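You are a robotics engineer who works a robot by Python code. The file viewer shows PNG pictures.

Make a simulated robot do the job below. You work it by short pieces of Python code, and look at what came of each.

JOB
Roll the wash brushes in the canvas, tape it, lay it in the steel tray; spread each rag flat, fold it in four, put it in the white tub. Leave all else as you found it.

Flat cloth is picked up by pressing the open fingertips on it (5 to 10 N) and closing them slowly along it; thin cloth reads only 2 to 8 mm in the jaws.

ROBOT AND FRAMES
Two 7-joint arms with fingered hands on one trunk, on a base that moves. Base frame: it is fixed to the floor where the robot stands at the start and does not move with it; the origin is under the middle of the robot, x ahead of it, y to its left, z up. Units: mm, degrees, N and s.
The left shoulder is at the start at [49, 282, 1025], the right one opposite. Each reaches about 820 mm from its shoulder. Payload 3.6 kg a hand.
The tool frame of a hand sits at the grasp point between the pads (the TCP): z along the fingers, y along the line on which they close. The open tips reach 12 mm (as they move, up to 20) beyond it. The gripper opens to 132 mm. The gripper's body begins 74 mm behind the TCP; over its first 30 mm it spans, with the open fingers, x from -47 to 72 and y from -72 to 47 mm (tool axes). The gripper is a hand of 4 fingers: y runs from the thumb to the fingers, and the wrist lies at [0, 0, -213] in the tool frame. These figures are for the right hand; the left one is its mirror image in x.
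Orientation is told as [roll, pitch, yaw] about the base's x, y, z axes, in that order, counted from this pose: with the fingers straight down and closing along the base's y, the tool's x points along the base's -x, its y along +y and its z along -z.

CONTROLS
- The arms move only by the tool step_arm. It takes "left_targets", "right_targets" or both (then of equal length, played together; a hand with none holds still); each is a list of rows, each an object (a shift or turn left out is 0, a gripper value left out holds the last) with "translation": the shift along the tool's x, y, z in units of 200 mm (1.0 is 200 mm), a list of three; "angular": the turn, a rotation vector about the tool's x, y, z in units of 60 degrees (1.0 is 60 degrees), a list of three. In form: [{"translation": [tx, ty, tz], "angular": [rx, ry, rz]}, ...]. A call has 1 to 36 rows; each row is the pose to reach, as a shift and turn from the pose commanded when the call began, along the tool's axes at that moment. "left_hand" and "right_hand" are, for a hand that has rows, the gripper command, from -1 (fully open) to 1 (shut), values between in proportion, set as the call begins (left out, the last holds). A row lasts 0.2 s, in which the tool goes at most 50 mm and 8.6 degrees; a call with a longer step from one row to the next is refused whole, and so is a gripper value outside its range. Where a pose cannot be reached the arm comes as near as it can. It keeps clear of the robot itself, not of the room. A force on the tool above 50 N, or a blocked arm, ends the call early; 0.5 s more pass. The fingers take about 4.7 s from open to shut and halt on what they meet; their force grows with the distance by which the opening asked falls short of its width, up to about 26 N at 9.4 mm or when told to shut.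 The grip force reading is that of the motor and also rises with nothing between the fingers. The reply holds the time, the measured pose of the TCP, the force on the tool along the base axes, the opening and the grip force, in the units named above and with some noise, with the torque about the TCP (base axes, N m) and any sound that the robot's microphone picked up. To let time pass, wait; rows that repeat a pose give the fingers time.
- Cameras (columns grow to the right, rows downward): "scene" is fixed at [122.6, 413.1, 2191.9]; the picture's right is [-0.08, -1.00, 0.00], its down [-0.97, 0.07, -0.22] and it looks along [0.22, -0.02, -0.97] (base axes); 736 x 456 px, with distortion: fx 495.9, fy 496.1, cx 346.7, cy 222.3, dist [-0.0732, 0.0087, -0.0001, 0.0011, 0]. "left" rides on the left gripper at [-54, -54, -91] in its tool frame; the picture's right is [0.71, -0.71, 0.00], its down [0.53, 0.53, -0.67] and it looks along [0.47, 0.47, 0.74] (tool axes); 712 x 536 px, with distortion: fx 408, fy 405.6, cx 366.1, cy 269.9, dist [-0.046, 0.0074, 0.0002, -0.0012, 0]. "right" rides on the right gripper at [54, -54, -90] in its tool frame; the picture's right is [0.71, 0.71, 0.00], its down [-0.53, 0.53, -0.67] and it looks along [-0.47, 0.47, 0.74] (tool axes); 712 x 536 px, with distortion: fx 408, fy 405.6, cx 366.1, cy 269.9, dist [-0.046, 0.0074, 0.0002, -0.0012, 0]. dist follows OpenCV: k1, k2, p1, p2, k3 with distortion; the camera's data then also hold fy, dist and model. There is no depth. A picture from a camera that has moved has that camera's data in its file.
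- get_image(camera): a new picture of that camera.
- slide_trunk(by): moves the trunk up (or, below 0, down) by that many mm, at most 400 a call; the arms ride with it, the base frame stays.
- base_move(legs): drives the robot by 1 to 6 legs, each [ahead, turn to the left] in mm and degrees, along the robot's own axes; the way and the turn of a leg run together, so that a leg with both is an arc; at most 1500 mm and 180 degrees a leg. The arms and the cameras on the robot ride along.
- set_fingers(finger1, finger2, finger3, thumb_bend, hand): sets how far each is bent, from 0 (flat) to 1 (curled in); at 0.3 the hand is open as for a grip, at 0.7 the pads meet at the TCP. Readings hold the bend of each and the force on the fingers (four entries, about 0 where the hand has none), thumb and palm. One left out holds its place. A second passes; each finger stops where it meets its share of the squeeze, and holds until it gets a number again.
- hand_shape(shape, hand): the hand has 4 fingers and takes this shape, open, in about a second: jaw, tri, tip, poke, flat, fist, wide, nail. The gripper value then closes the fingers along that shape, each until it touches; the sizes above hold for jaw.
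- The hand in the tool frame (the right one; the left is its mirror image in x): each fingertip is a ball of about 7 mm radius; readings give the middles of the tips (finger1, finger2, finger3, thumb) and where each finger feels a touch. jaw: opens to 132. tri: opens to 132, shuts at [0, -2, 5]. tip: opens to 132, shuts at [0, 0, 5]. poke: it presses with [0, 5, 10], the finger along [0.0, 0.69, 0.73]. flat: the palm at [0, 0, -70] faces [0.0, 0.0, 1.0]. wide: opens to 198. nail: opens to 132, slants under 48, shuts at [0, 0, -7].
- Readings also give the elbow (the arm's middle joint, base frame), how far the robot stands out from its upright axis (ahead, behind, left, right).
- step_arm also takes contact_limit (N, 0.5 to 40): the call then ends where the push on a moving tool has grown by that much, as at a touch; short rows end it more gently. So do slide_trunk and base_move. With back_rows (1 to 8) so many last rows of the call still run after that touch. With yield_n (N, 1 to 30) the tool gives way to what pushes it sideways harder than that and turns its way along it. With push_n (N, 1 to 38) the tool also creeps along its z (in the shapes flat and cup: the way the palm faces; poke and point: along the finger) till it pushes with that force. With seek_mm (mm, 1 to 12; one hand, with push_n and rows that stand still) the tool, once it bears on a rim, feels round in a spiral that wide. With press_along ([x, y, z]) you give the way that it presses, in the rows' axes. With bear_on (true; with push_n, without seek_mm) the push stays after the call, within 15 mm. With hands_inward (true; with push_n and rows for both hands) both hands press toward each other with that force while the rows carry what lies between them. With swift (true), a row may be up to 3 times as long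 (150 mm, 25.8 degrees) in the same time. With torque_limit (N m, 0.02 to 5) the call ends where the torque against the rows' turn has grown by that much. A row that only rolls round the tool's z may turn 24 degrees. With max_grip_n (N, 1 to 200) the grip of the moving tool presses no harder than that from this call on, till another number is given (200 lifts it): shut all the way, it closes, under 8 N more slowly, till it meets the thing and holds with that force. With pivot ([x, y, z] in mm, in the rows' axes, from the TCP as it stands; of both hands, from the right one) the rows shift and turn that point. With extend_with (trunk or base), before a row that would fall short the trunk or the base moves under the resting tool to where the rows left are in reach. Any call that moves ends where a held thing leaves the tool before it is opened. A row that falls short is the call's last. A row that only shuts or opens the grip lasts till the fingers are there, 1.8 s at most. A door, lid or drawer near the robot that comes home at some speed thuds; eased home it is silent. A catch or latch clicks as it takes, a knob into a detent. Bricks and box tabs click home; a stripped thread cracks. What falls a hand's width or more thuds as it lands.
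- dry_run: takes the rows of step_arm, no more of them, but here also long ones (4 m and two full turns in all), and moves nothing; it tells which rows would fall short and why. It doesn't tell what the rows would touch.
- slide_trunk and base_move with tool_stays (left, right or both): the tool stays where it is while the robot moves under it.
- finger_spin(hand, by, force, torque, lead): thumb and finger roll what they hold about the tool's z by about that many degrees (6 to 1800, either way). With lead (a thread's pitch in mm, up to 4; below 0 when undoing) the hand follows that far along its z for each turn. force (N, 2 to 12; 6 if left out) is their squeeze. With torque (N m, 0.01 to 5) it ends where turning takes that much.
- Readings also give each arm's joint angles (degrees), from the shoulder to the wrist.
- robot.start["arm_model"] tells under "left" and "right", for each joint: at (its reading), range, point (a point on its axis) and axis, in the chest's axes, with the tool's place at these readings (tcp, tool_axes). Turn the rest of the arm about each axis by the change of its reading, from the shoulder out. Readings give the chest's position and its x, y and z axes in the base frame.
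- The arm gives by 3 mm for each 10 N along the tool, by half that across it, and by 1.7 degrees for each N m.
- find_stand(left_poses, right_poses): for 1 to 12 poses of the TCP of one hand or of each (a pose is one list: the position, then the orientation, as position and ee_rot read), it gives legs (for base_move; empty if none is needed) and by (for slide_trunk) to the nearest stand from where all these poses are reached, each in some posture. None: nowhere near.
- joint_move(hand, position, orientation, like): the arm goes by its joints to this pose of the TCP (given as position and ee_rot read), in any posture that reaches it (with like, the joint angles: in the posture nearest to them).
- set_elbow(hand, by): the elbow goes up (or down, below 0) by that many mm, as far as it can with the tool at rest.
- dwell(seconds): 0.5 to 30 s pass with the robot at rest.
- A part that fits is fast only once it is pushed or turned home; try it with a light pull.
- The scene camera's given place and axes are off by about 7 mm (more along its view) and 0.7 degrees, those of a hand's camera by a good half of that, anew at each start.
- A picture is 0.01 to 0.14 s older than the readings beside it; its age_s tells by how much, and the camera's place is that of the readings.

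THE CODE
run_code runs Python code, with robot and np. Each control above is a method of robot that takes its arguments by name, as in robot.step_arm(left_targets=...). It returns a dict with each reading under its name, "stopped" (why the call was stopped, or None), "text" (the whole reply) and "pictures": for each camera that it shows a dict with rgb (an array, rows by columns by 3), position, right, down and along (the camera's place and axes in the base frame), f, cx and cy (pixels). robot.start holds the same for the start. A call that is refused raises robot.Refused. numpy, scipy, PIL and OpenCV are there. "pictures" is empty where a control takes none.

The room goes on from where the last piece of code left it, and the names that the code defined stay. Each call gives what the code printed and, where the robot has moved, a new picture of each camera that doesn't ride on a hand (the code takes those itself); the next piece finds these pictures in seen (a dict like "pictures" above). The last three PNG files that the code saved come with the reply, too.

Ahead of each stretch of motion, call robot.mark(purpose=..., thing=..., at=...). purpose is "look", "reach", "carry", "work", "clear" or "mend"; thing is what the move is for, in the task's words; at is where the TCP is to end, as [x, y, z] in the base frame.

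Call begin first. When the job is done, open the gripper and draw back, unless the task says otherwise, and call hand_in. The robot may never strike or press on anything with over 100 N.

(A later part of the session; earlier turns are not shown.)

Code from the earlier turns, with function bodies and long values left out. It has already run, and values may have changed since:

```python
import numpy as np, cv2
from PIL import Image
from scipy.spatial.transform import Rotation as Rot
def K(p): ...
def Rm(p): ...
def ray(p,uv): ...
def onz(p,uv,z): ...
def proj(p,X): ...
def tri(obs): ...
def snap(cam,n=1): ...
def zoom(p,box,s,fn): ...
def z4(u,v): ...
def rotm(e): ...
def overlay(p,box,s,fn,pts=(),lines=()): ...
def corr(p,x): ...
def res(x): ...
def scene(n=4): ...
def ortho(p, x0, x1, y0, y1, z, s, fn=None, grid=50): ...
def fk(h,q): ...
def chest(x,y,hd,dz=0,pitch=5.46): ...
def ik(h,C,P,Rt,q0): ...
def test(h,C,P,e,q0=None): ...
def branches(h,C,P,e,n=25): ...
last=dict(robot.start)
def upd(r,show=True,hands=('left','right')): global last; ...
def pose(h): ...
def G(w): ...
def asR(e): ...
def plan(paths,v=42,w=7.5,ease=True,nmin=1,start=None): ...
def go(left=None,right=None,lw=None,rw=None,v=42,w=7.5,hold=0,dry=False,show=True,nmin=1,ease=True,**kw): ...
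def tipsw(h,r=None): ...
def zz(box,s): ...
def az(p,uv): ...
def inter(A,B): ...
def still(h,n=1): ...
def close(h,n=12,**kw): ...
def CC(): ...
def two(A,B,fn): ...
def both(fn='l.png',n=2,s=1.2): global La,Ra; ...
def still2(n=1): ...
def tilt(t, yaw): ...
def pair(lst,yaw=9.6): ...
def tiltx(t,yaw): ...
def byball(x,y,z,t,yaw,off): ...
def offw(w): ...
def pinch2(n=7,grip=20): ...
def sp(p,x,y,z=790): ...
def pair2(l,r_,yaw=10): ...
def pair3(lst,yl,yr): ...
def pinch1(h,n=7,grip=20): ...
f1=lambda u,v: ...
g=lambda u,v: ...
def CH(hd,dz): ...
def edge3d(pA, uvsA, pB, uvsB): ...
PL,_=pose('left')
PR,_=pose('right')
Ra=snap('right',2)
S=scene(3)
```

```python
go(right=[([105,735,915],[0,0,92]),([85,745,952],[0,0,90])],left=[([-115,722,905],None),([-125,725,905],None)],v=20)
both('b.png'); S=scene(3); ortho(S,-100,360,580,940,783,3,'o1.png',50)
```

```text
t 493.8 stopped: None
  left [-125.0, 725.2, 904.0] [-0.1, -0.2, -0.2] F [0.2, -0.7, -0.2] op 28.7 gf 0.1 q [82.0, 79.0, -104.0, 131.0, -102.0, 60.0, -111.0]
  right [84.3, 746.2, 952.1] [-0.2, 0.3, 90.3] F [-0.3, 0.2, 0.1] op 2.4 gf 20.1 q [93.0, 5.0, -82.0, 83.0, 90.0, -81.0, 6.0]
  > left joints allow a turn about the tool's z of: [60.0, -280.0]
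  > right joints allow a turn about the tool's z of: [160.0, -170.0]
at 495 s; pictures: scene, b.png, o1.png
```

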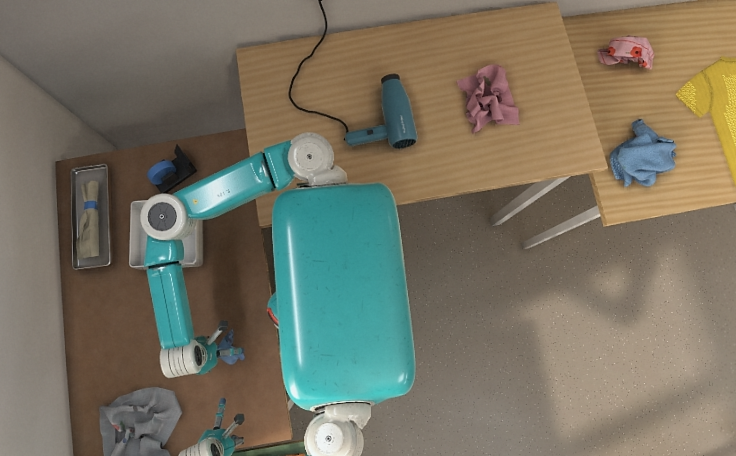

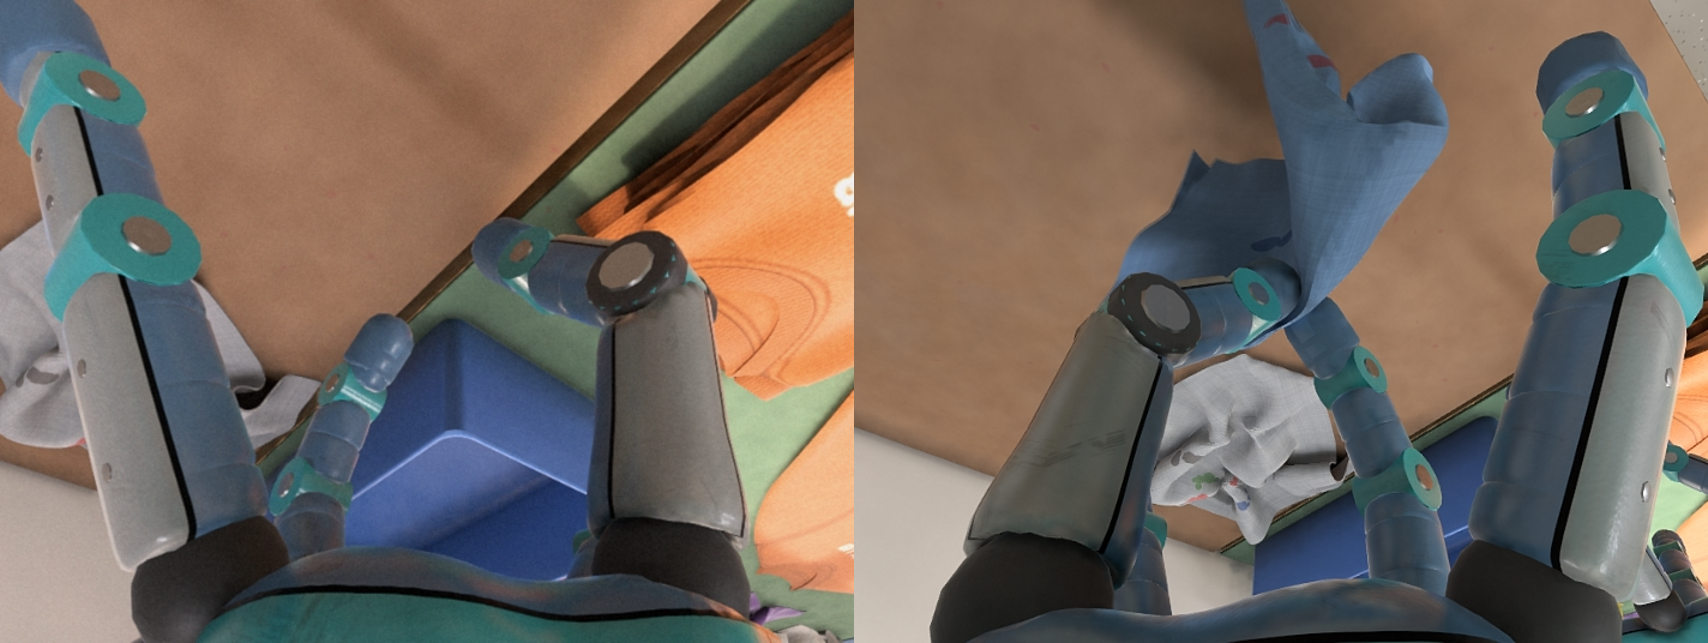

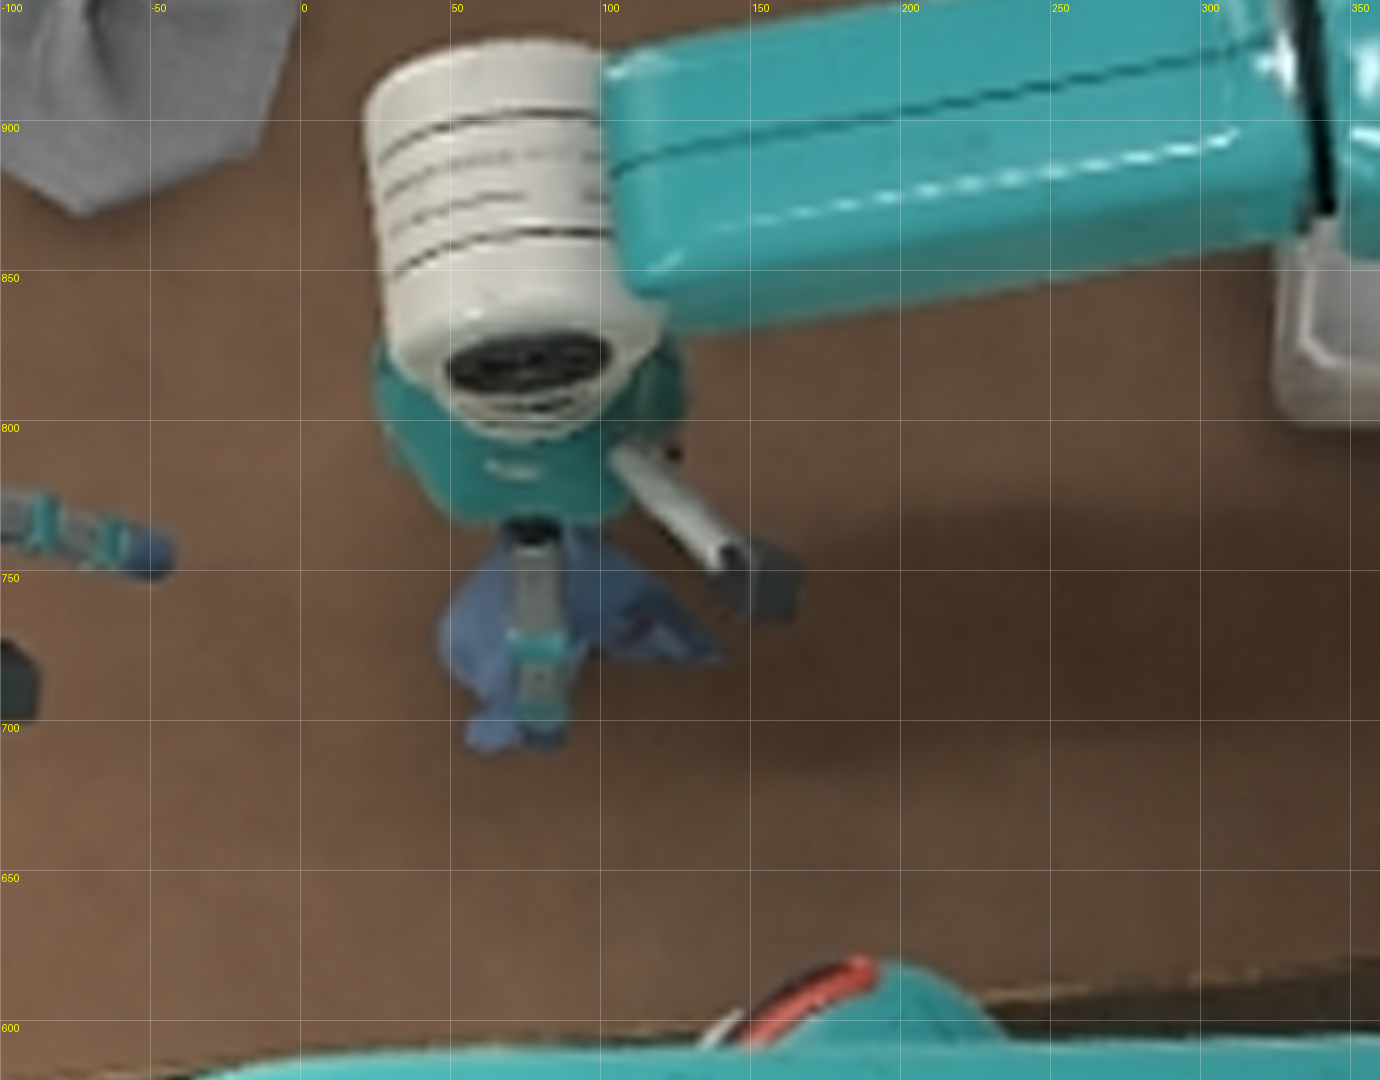

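```python
def tilty(t,yaw):
    # t>0: wrist toward +x
    return Rot.from_rotvec([0,np.radians(t),0]).as_matrix()@rotm([0,0,yaw])
robot.mark(purpose='work',thing='blue rag (second fold)',at=[225,765,815])
go(right=[([92,735,922],tilty(3,88)),([135,742,888],tilty(10,86)),([180,753,850],tilty(18,86))],v=20)
both('b.png'); S=scene(3); ortho(S,-100,360,580,940,783,3,'o1.png',50)
```

```text
t 497.5 stopped: None
  right [180.9, 752.2, 849.6] [17.9, 1.3, 85.9] F [-0.1, 0.2, -0.4] op 2.4 gf 20.1 q [74.0, 28.0, -91.0, 106.0, 69.0, -56.0, 11.0]
  > right joints allow a turn about the tool's z of: [210.0, -210.0]
at 498 s; pictures: scene, b.png, o1.png
```

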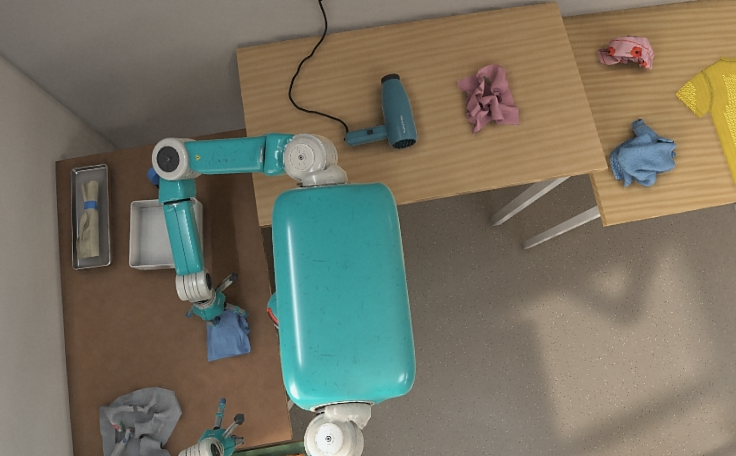

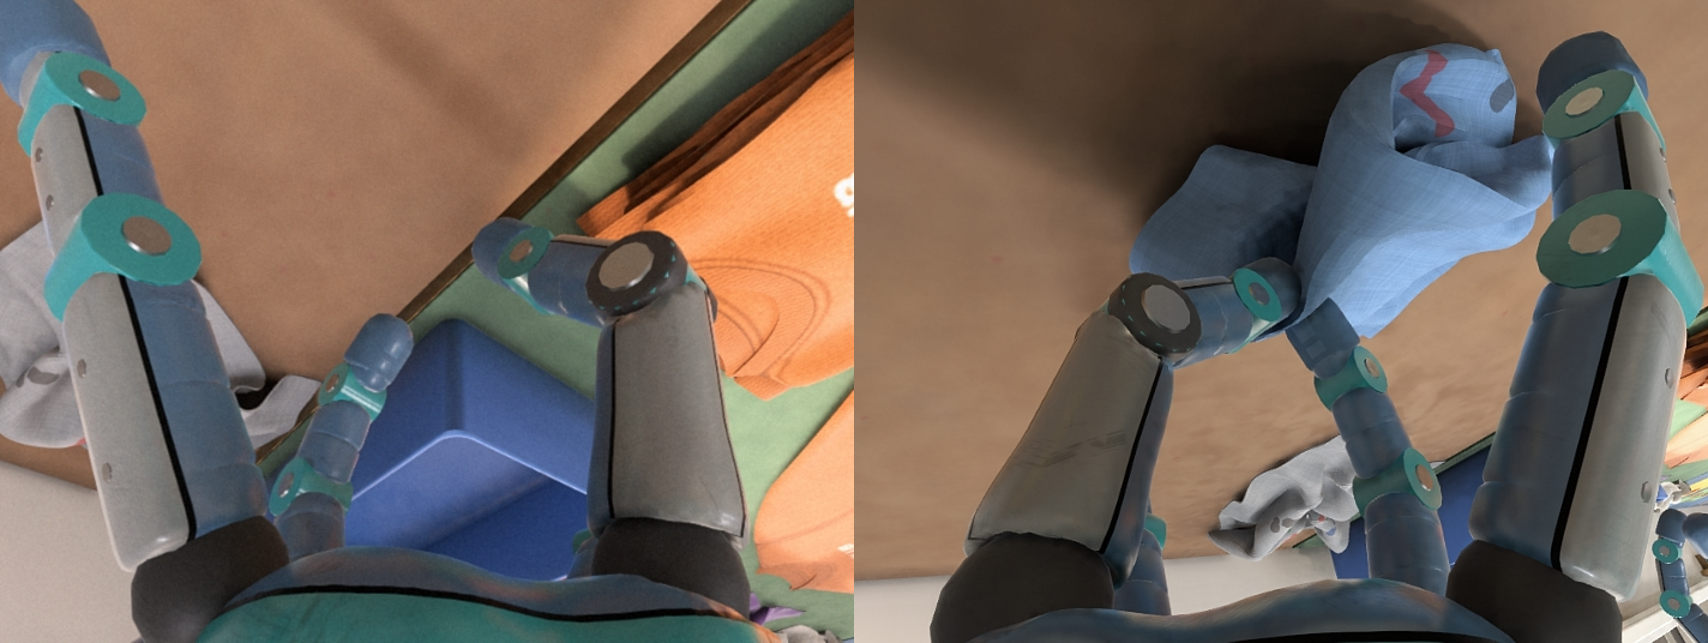

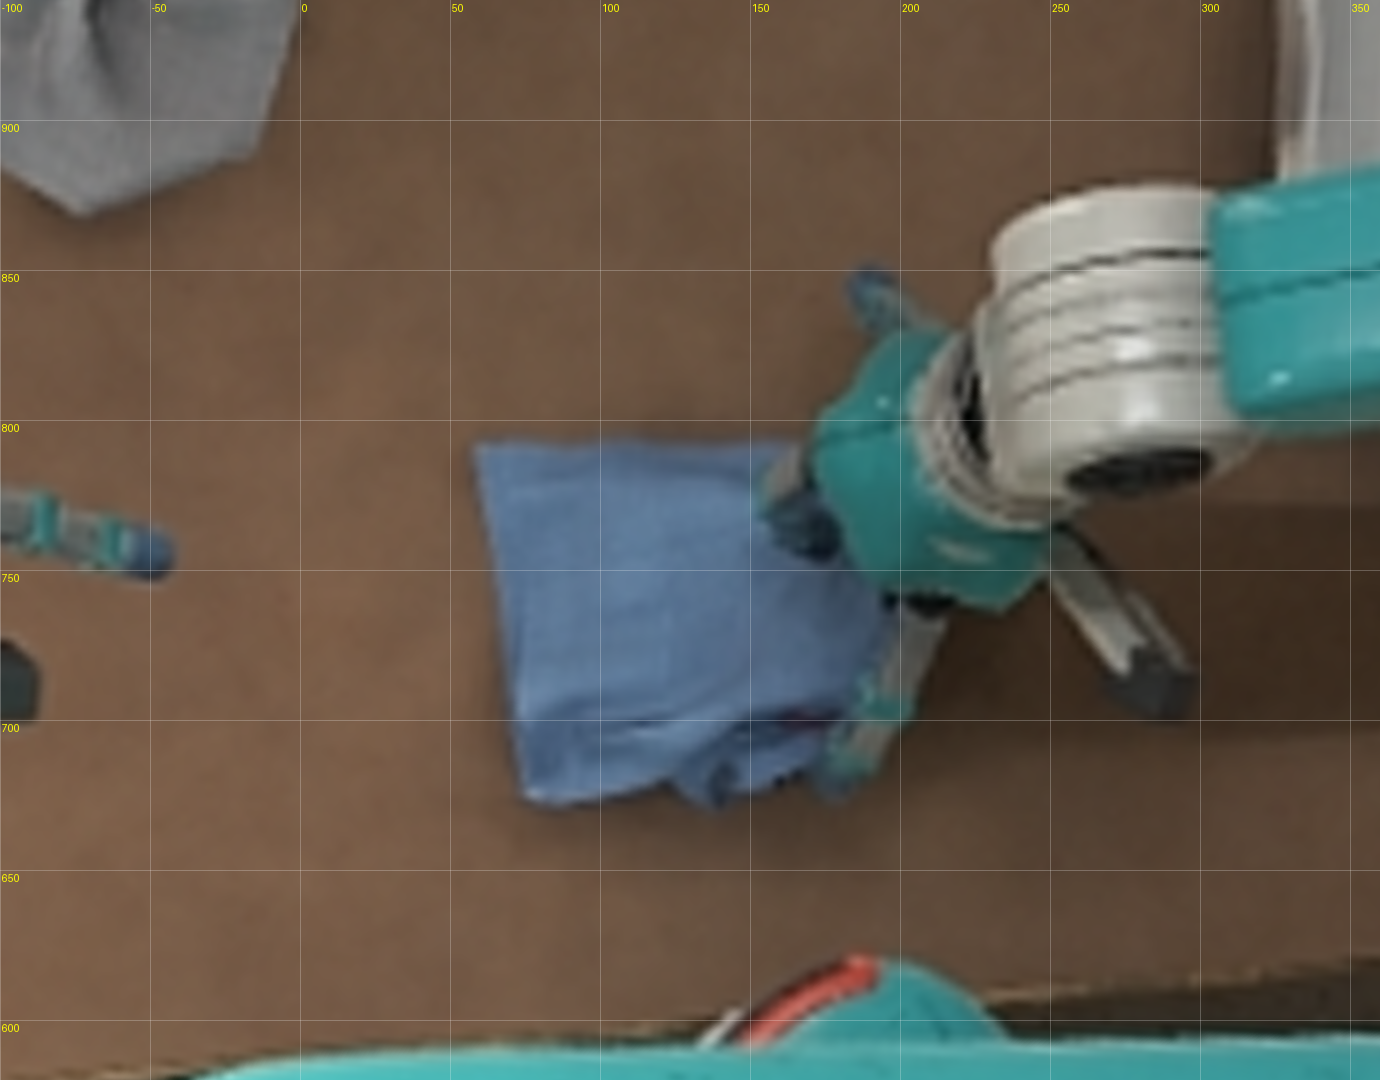

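```python
go(right=[([220,752,828],tilty(18,88)),([255,750,815],tilty(18,90))],v=18)
both('b.png'); S=scene(3); ortho(S,-100,360,580,940,783,3,'o1.png',50)
```

```text
t 499.3 stopped: None
  right [254.6, 749.4, 814.9] [18.1, -0.2, 89.8] F [-0.1, 0.2, -0.6] op 2.4 gf 20.4 q [69.0, 39.0, -95.0, 111.0, 65.0, -50.0, 3.0]
  > right joints allow a turn about the tool's z of: [230.0, -310.0]
at 499 s; pictures: scene, b.png, o1.png
```

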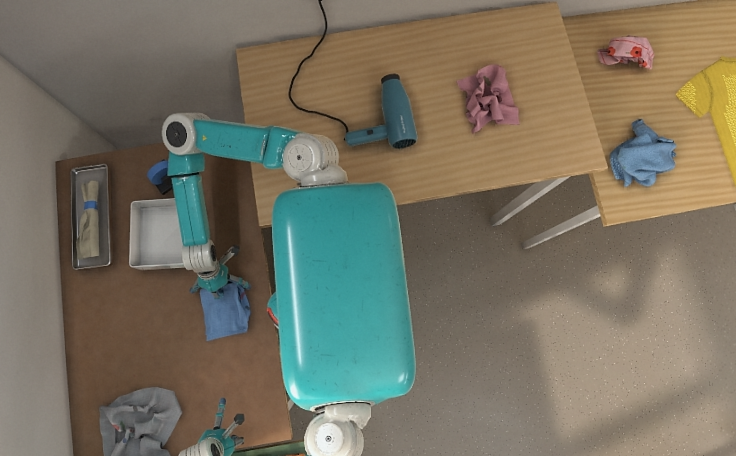

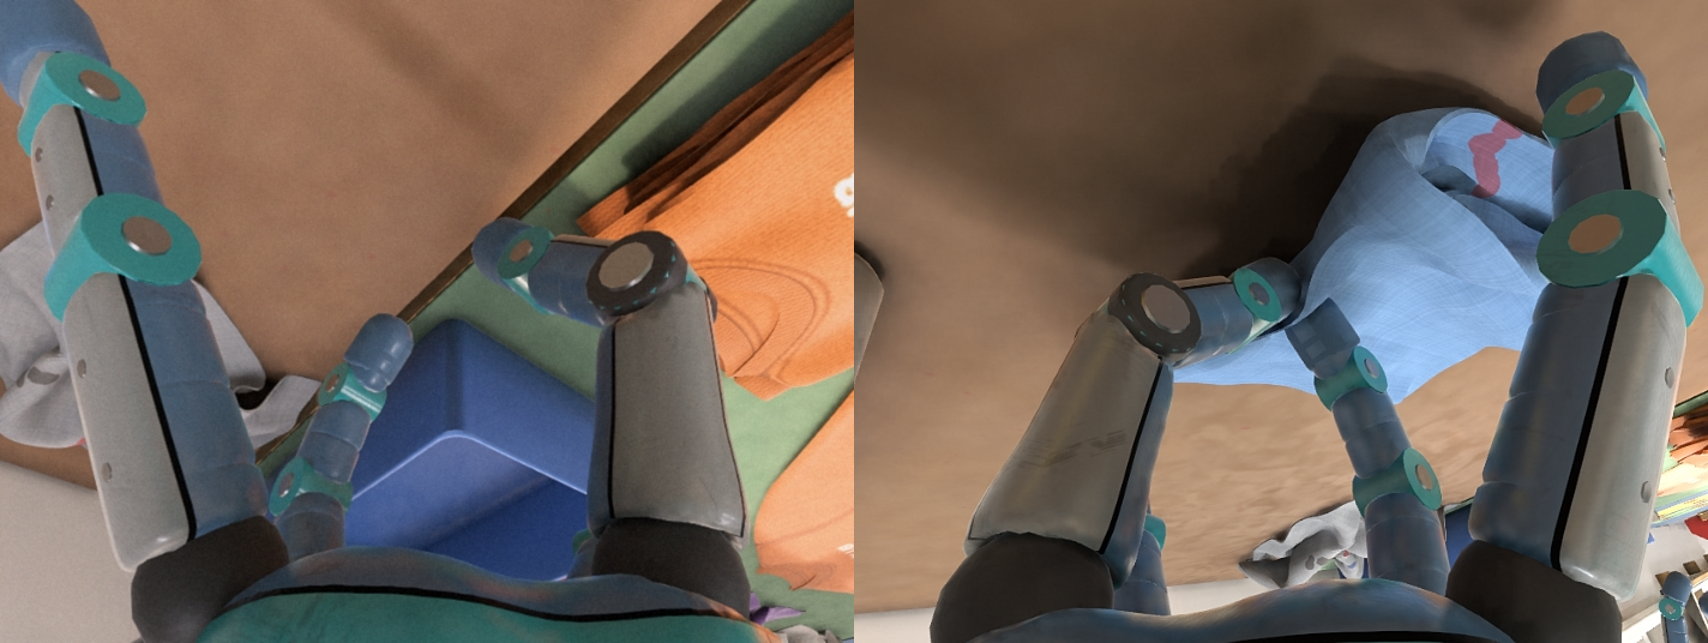

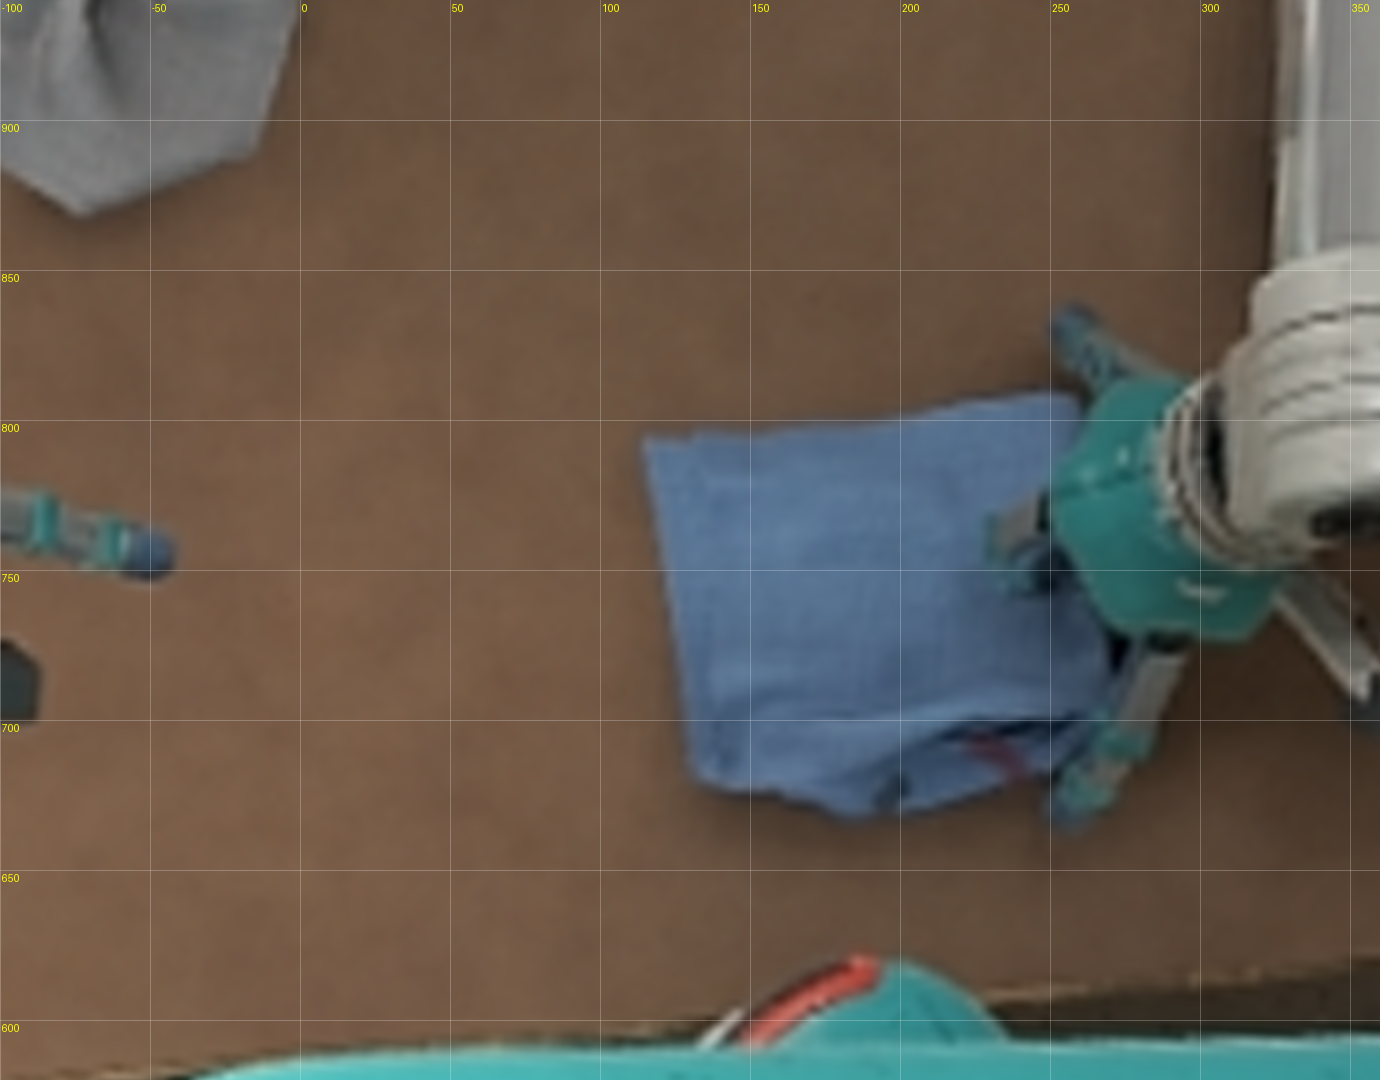

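```python
robot.mark(purpose='clear',thing='blue rag',at=[235,690,880])
PR,_=pose('right')
go(right=[(PR+[10,0,-2],None)],rw=30,nmin=4,ease=False)
go(right=[(PR+[18,0,35],tilty(12,88)),([262,700,890],[0,0,55])])
both('b.png'); S=scene(3); ortho(S,50,350,620,860,790,4.5,'o1.png',50)
```

```text
t 500.5 stopped: None
  right [264.2, 749.9, 812.8] [18.1, -0.1, 89.8] F [-0.2, 0.1, -0.3] op 29.4 gf 0.1 q [68.0, 41.0, -95.0, 112.0, 65.0, -50.0, 2.0]
  > right joints allow a turn about the tool's z of: [230.0, -310.0]
t 502.3 stopped: None
  right [262.2, 699.4, 890.2] [0.0, -0.1, 55.2] F [-0.1, 0.0, 0.0] op 29.0 gf 0.0 q [79.0, 33.0, -90.0, 122.0, 74.0, -77.0, 52.0]
  > right joints allow a turn about the tool's z of: [140.0, -230.0]
at 502 s; pictures: scene, b.png, o1.png
```

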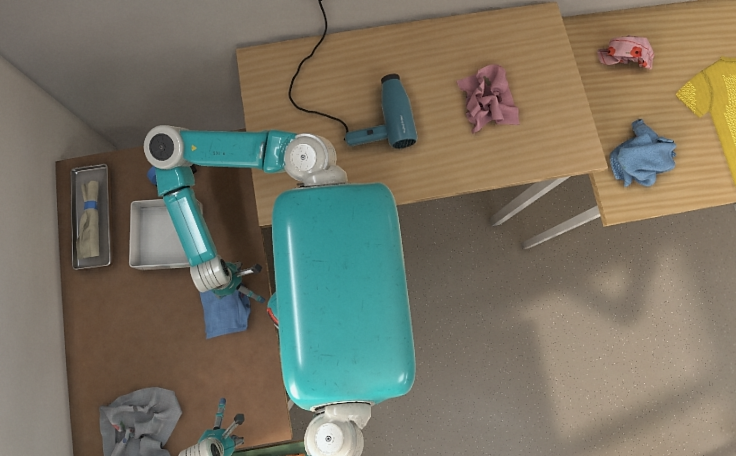

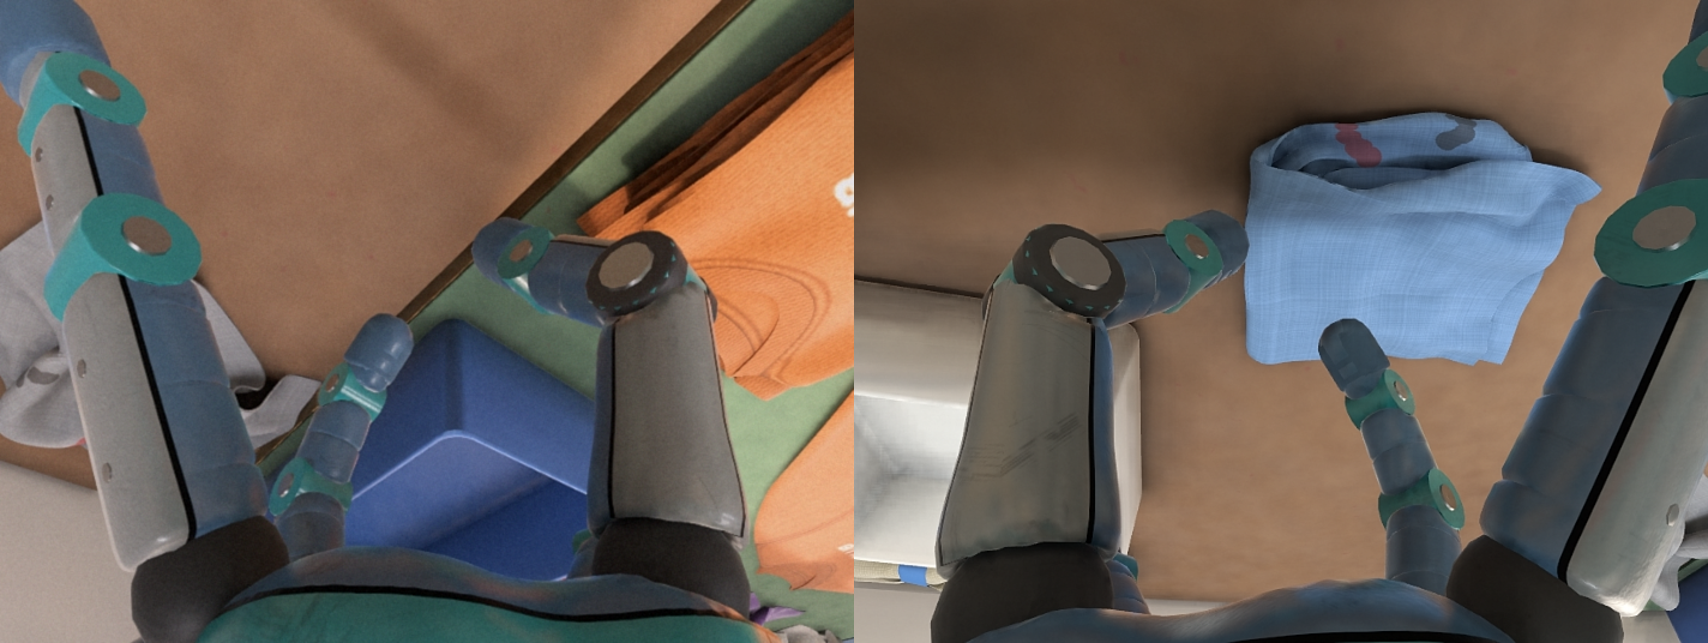

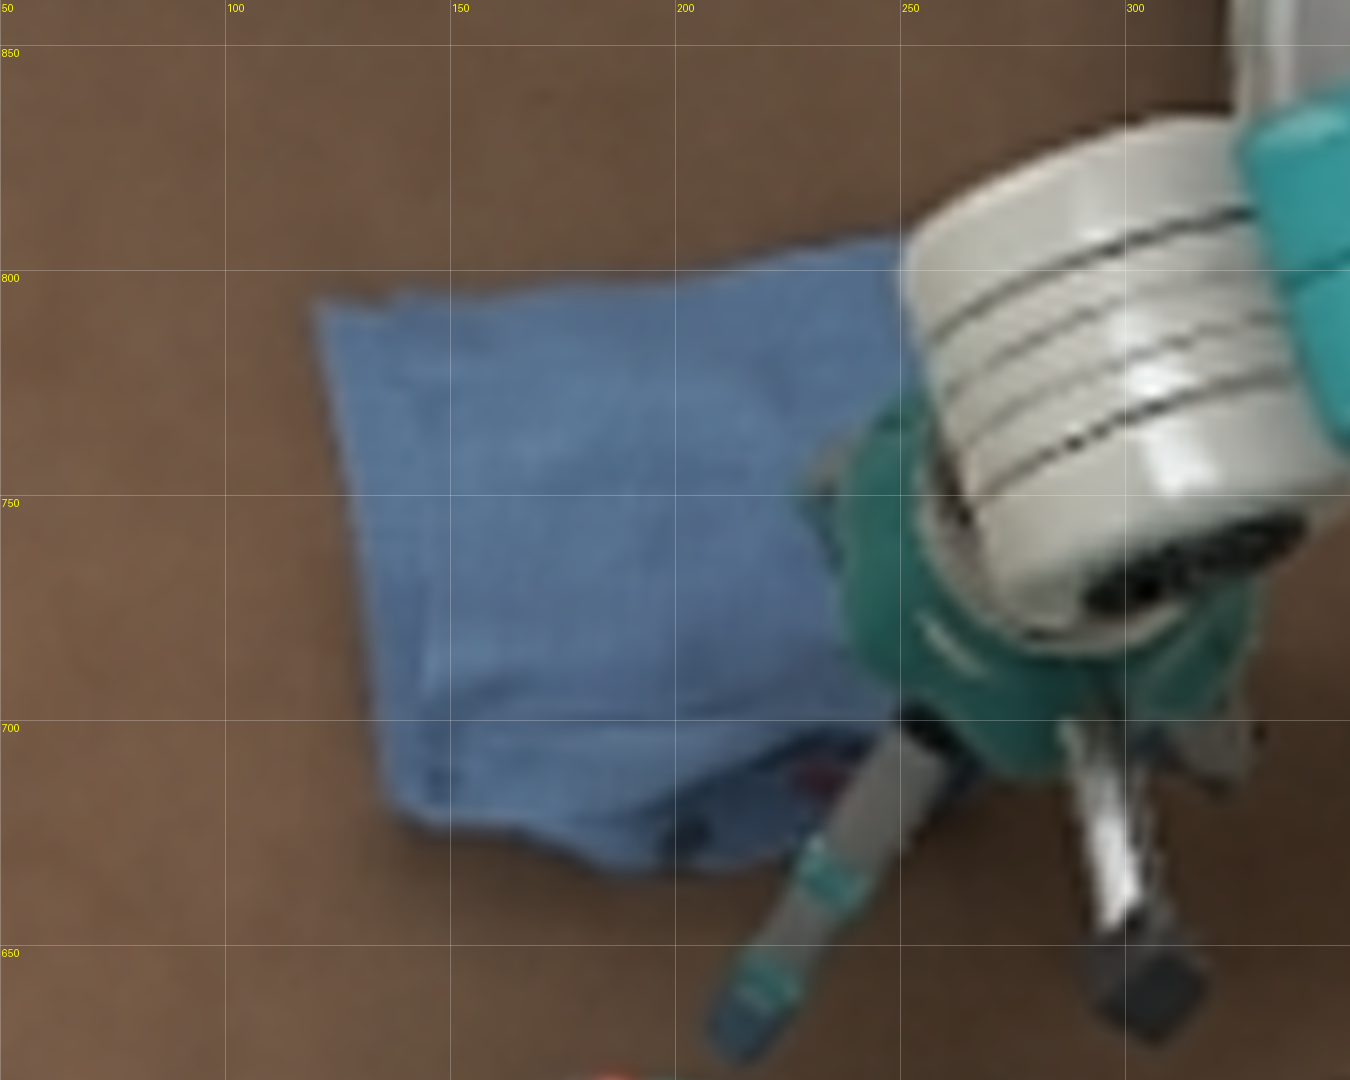

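```python
Ra=snap('right',4)
Image.fromarray(Ra['rgb']).crop((290,50,660,340)).resize((1480,1160),Image.BICUBIC).save('r.png')
ortho(Ra,90,310,640,840,792,5,'o2.png',20)
def sp(x,y,z=790): return proj(S,np.array([x,y,float(z)]))[0]
def ru(x,y): return ((x-854)/1.2,y/1.2)
for nm,a,b in [('farleft',ru(1504,363),sp(119,793)),('nearleft',ru(1602,188),sp(135,684)),('grey',ru(1458,133),sp(202,674)),('red',ru(1358,145),sp(232,687))]:
    print(nm,tri([(Ra,a),(S,b)]))
```

```text
farleft (array([121.3, 795.8, 791.2]), [3.9, 3.9])
nearleft (array([135.6, 686. , 797.6]), [3.5, 3.5])
grey (array([202.4, 676.1, 797.7]), [3.6, 3.6])
red (array([234.4, 691.4, 786.5]), [4.3, 4.3])
at 502 s; pictures: r.png, o2.png
```

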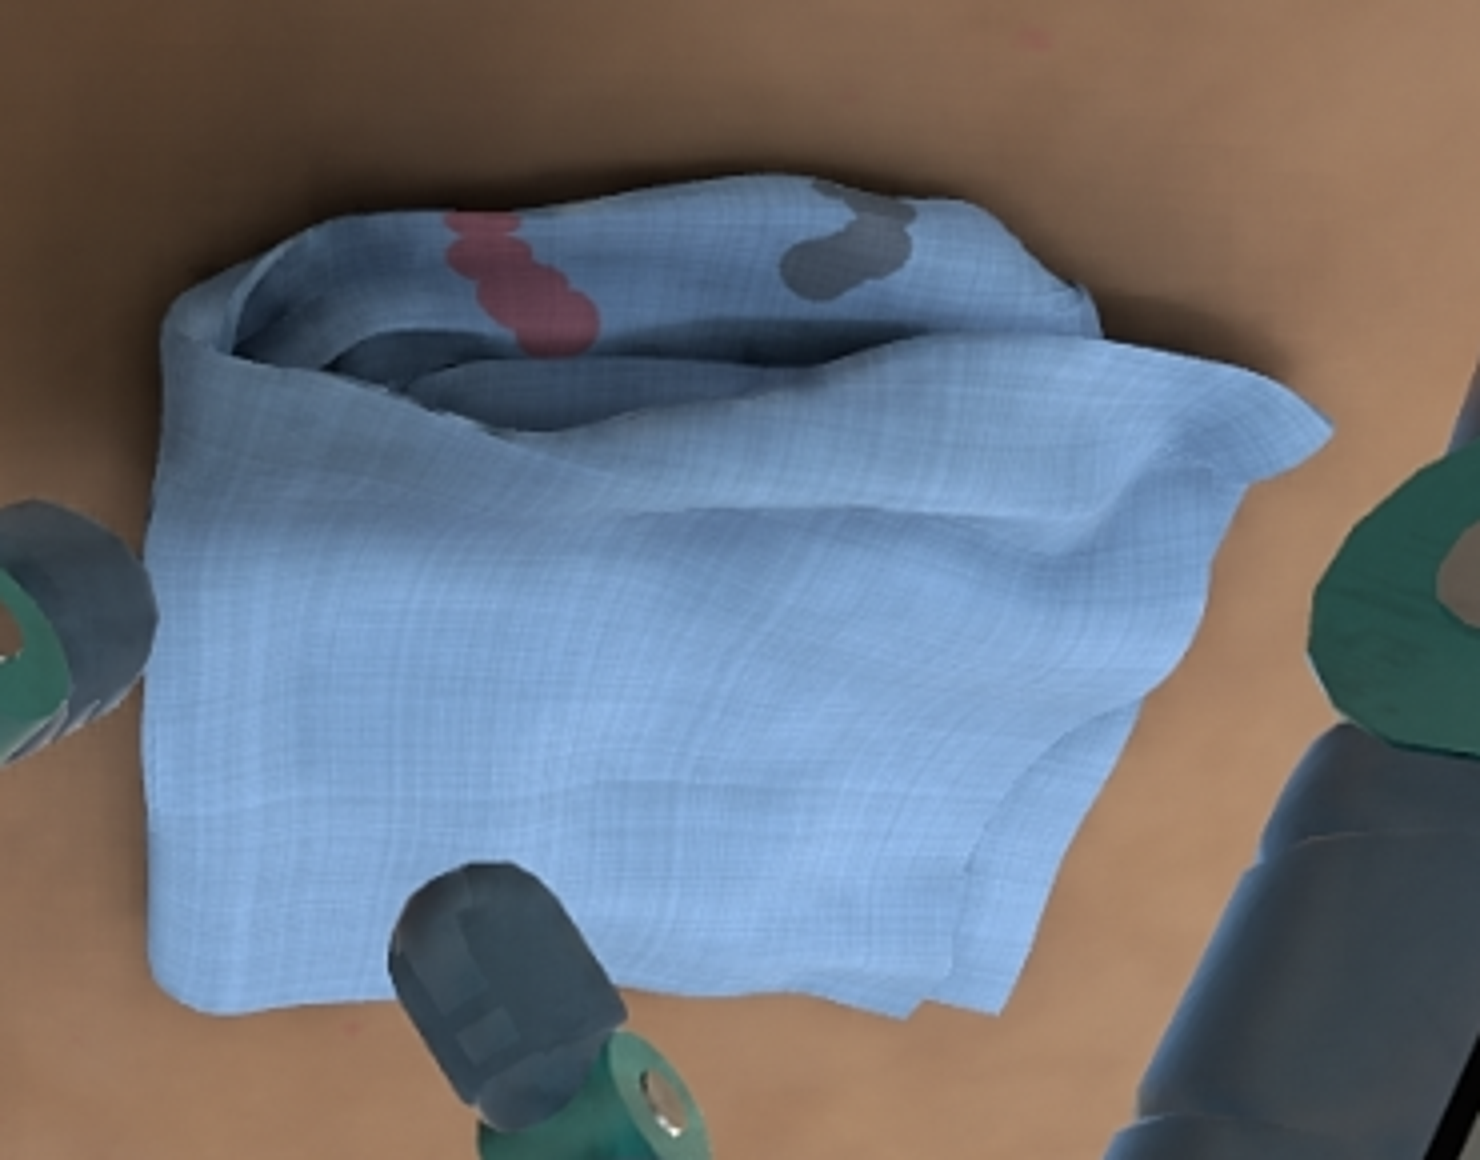

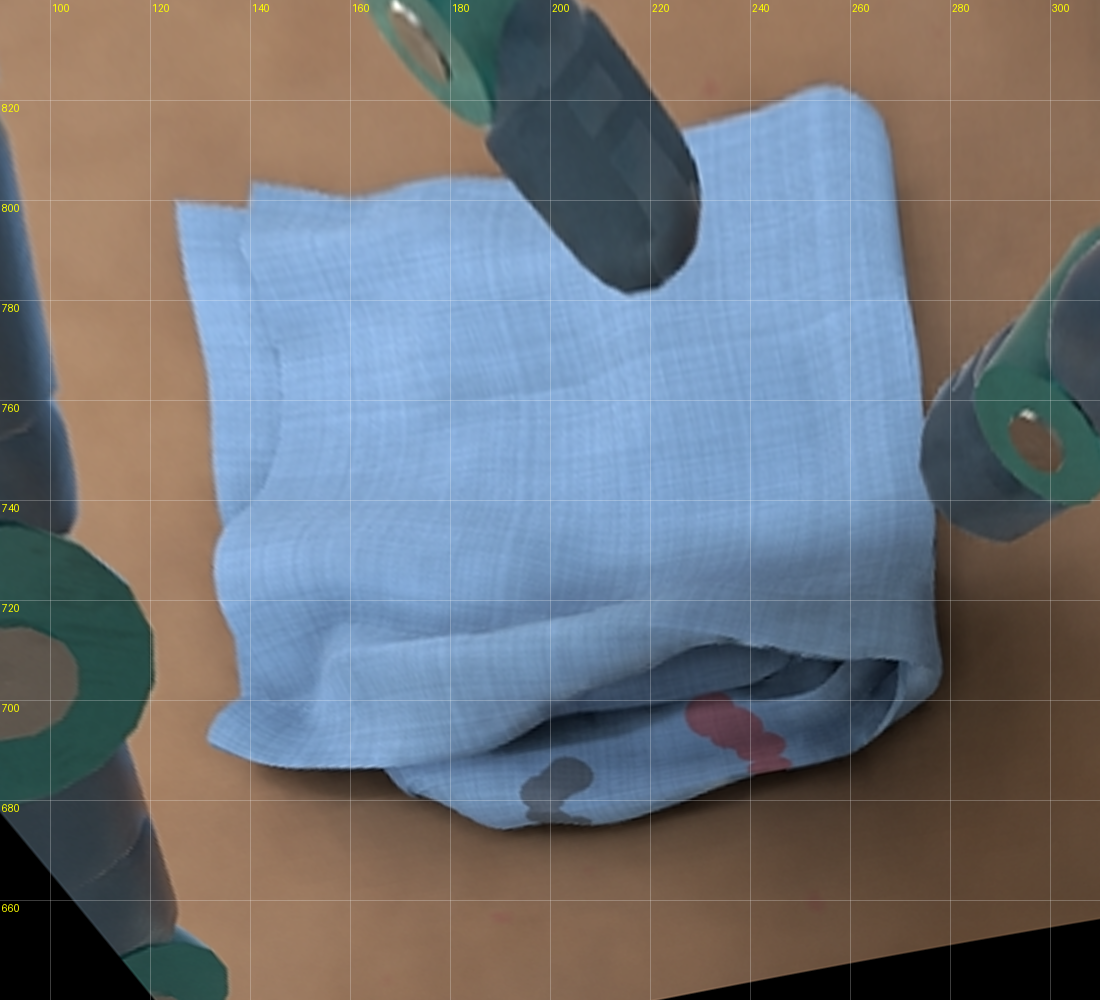

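```python
S=scene(5)
two(ortho(S,290,550,760,1020,858,3,None,20),ortho(S,290,550,760,1020,784,3,None,20),'o1.png')
two(ortho(Ra,290,550,760,1020,862,3,None,20),ortho(Ra,290,550,760,1020,785,3,None,20),'o2.png')
```

```text
at 502 s; pictures: o1.png, o2.png
```

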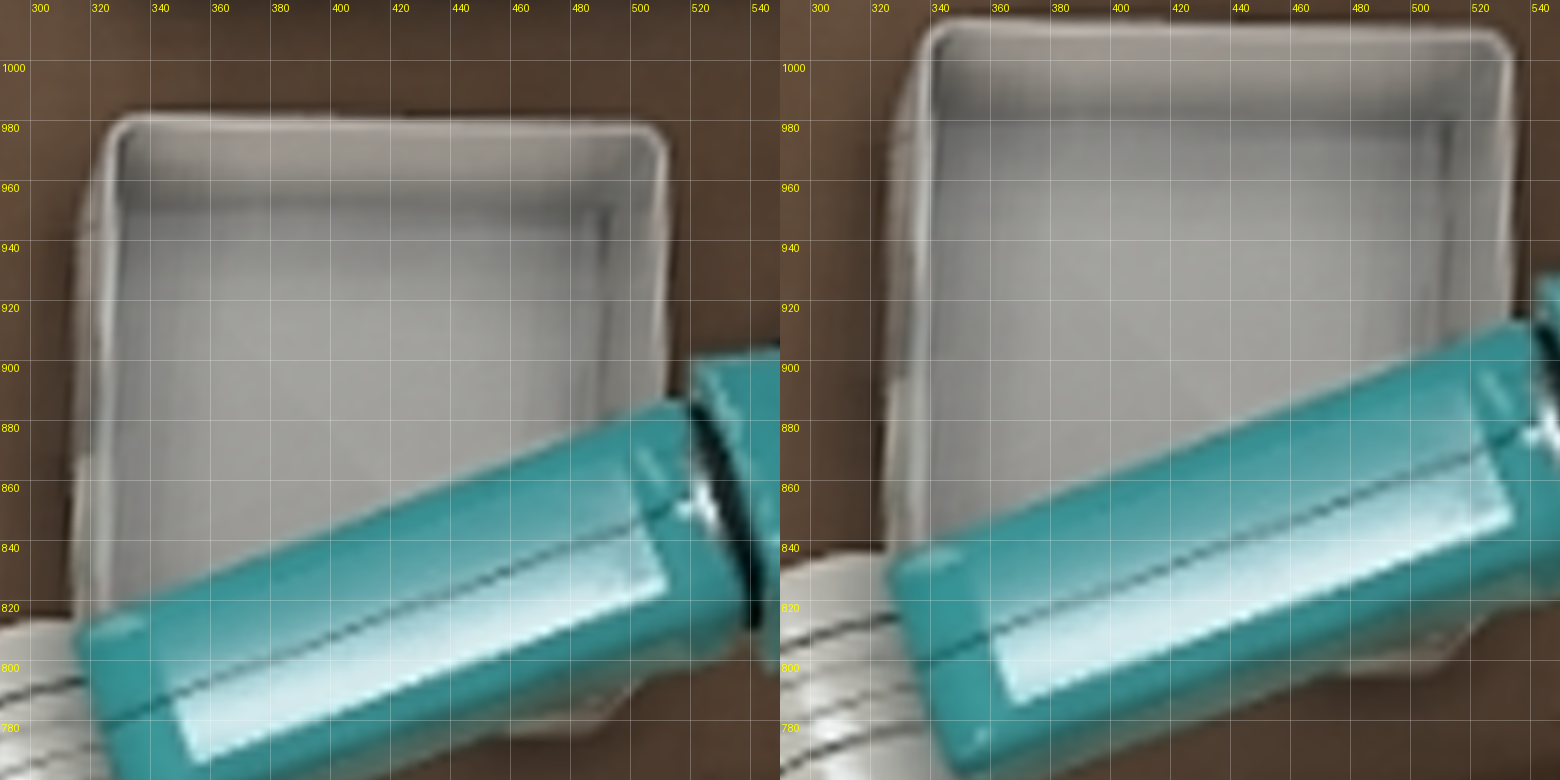

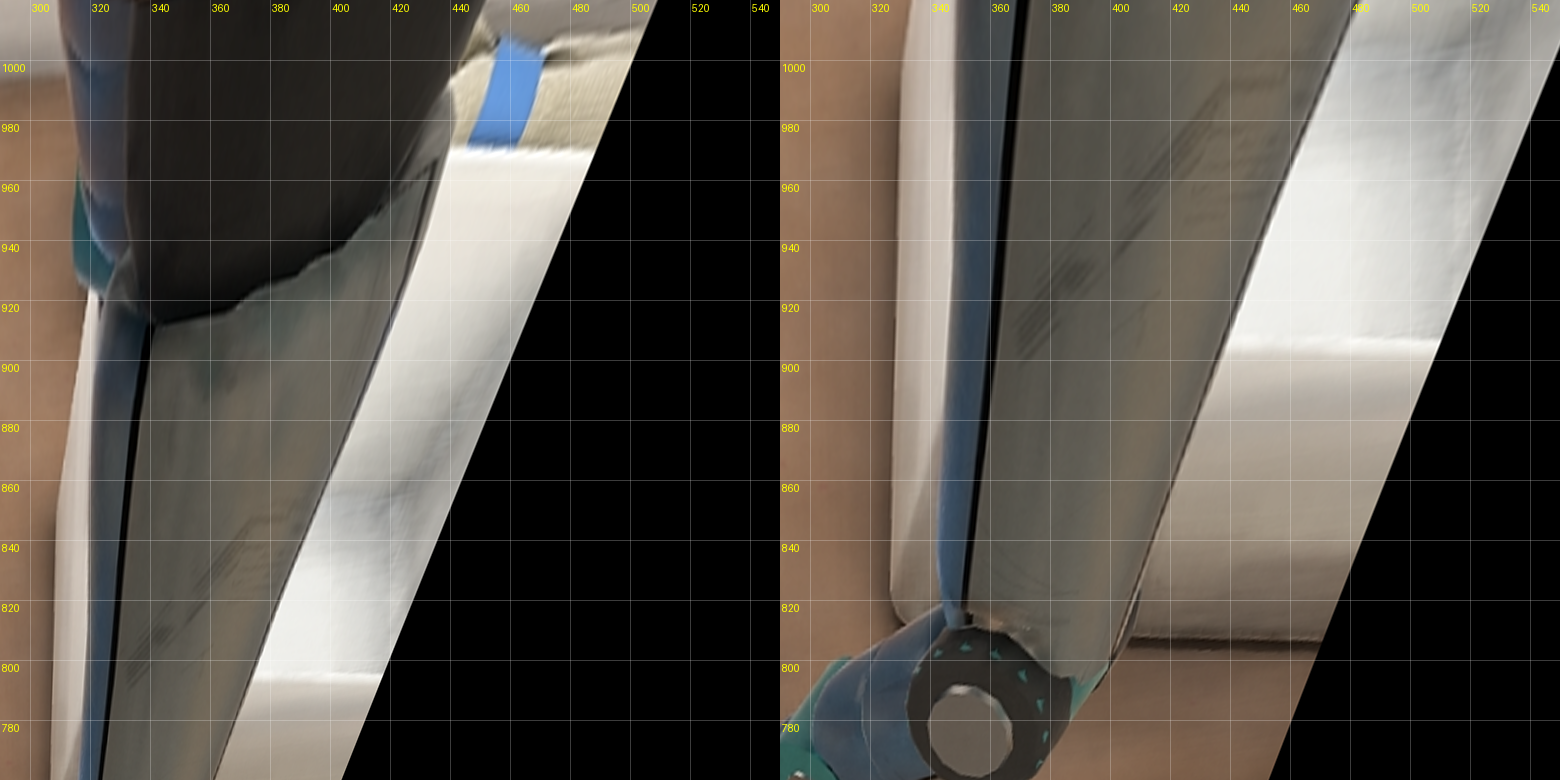

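```python
robot.mark(purpose='reach',thing='folded blue rag',at=[263,752,800])
go(right=[([263,748,840],tilty(4,92)),([263,752,820],tilty(4,95)),([263,752,803],tilty(4,95))],rw=28,v=28)
Ra=snap('right',2); Image.fromarray(Ra['rgb']).save('r0.png'); print(tipsw('right'))
pinch1('right',n=6)
print(last['right_fingertips'])
Ra=snap('right',2); two(Image.open('r0.png'),Image.fromarray(Ra['rgb']),'r.png')
```

```text
t 504.4 stopped: None
  right [263.1, 752.2, 802.5] [4.1, -0.2, 94.8] F [-0.4, 0.2, 0.3] op 27.3 gf 0.1 q [74.0, 31.0, -98.0, 106.0, 69.0, -61.0, 1.0]
  > right joints allow a turn about the tool's z of: [230.0, -180.0]
[array([271.9, 656.9, 812.3]), array([242. , 750. , 798.3]), array([255.3, 847.8, 811.8]), array([283.4, 754.1, 796. ])]
t 508.0 stopped: None
  right [261.4, 752.5, 798.0] [4.3, -0.4, 94.7] F [-0.8, 0.6, 5.6] op 3.5 gf 19.8 q [74.0, 31.0, -99.0, 105.0, 69.0, -61.0, 1.0]
  > right joints allow a turn about the tool's z of: [230.0, -180.0]
[[80.3, -0.9, 1.4], [0.3, 10.7, 3.9], [-79.0, 0.0, 2.2], [-0.4, -3.0, 5.5]]
at 508 s; pictures: scene, r0.png, r.png
```

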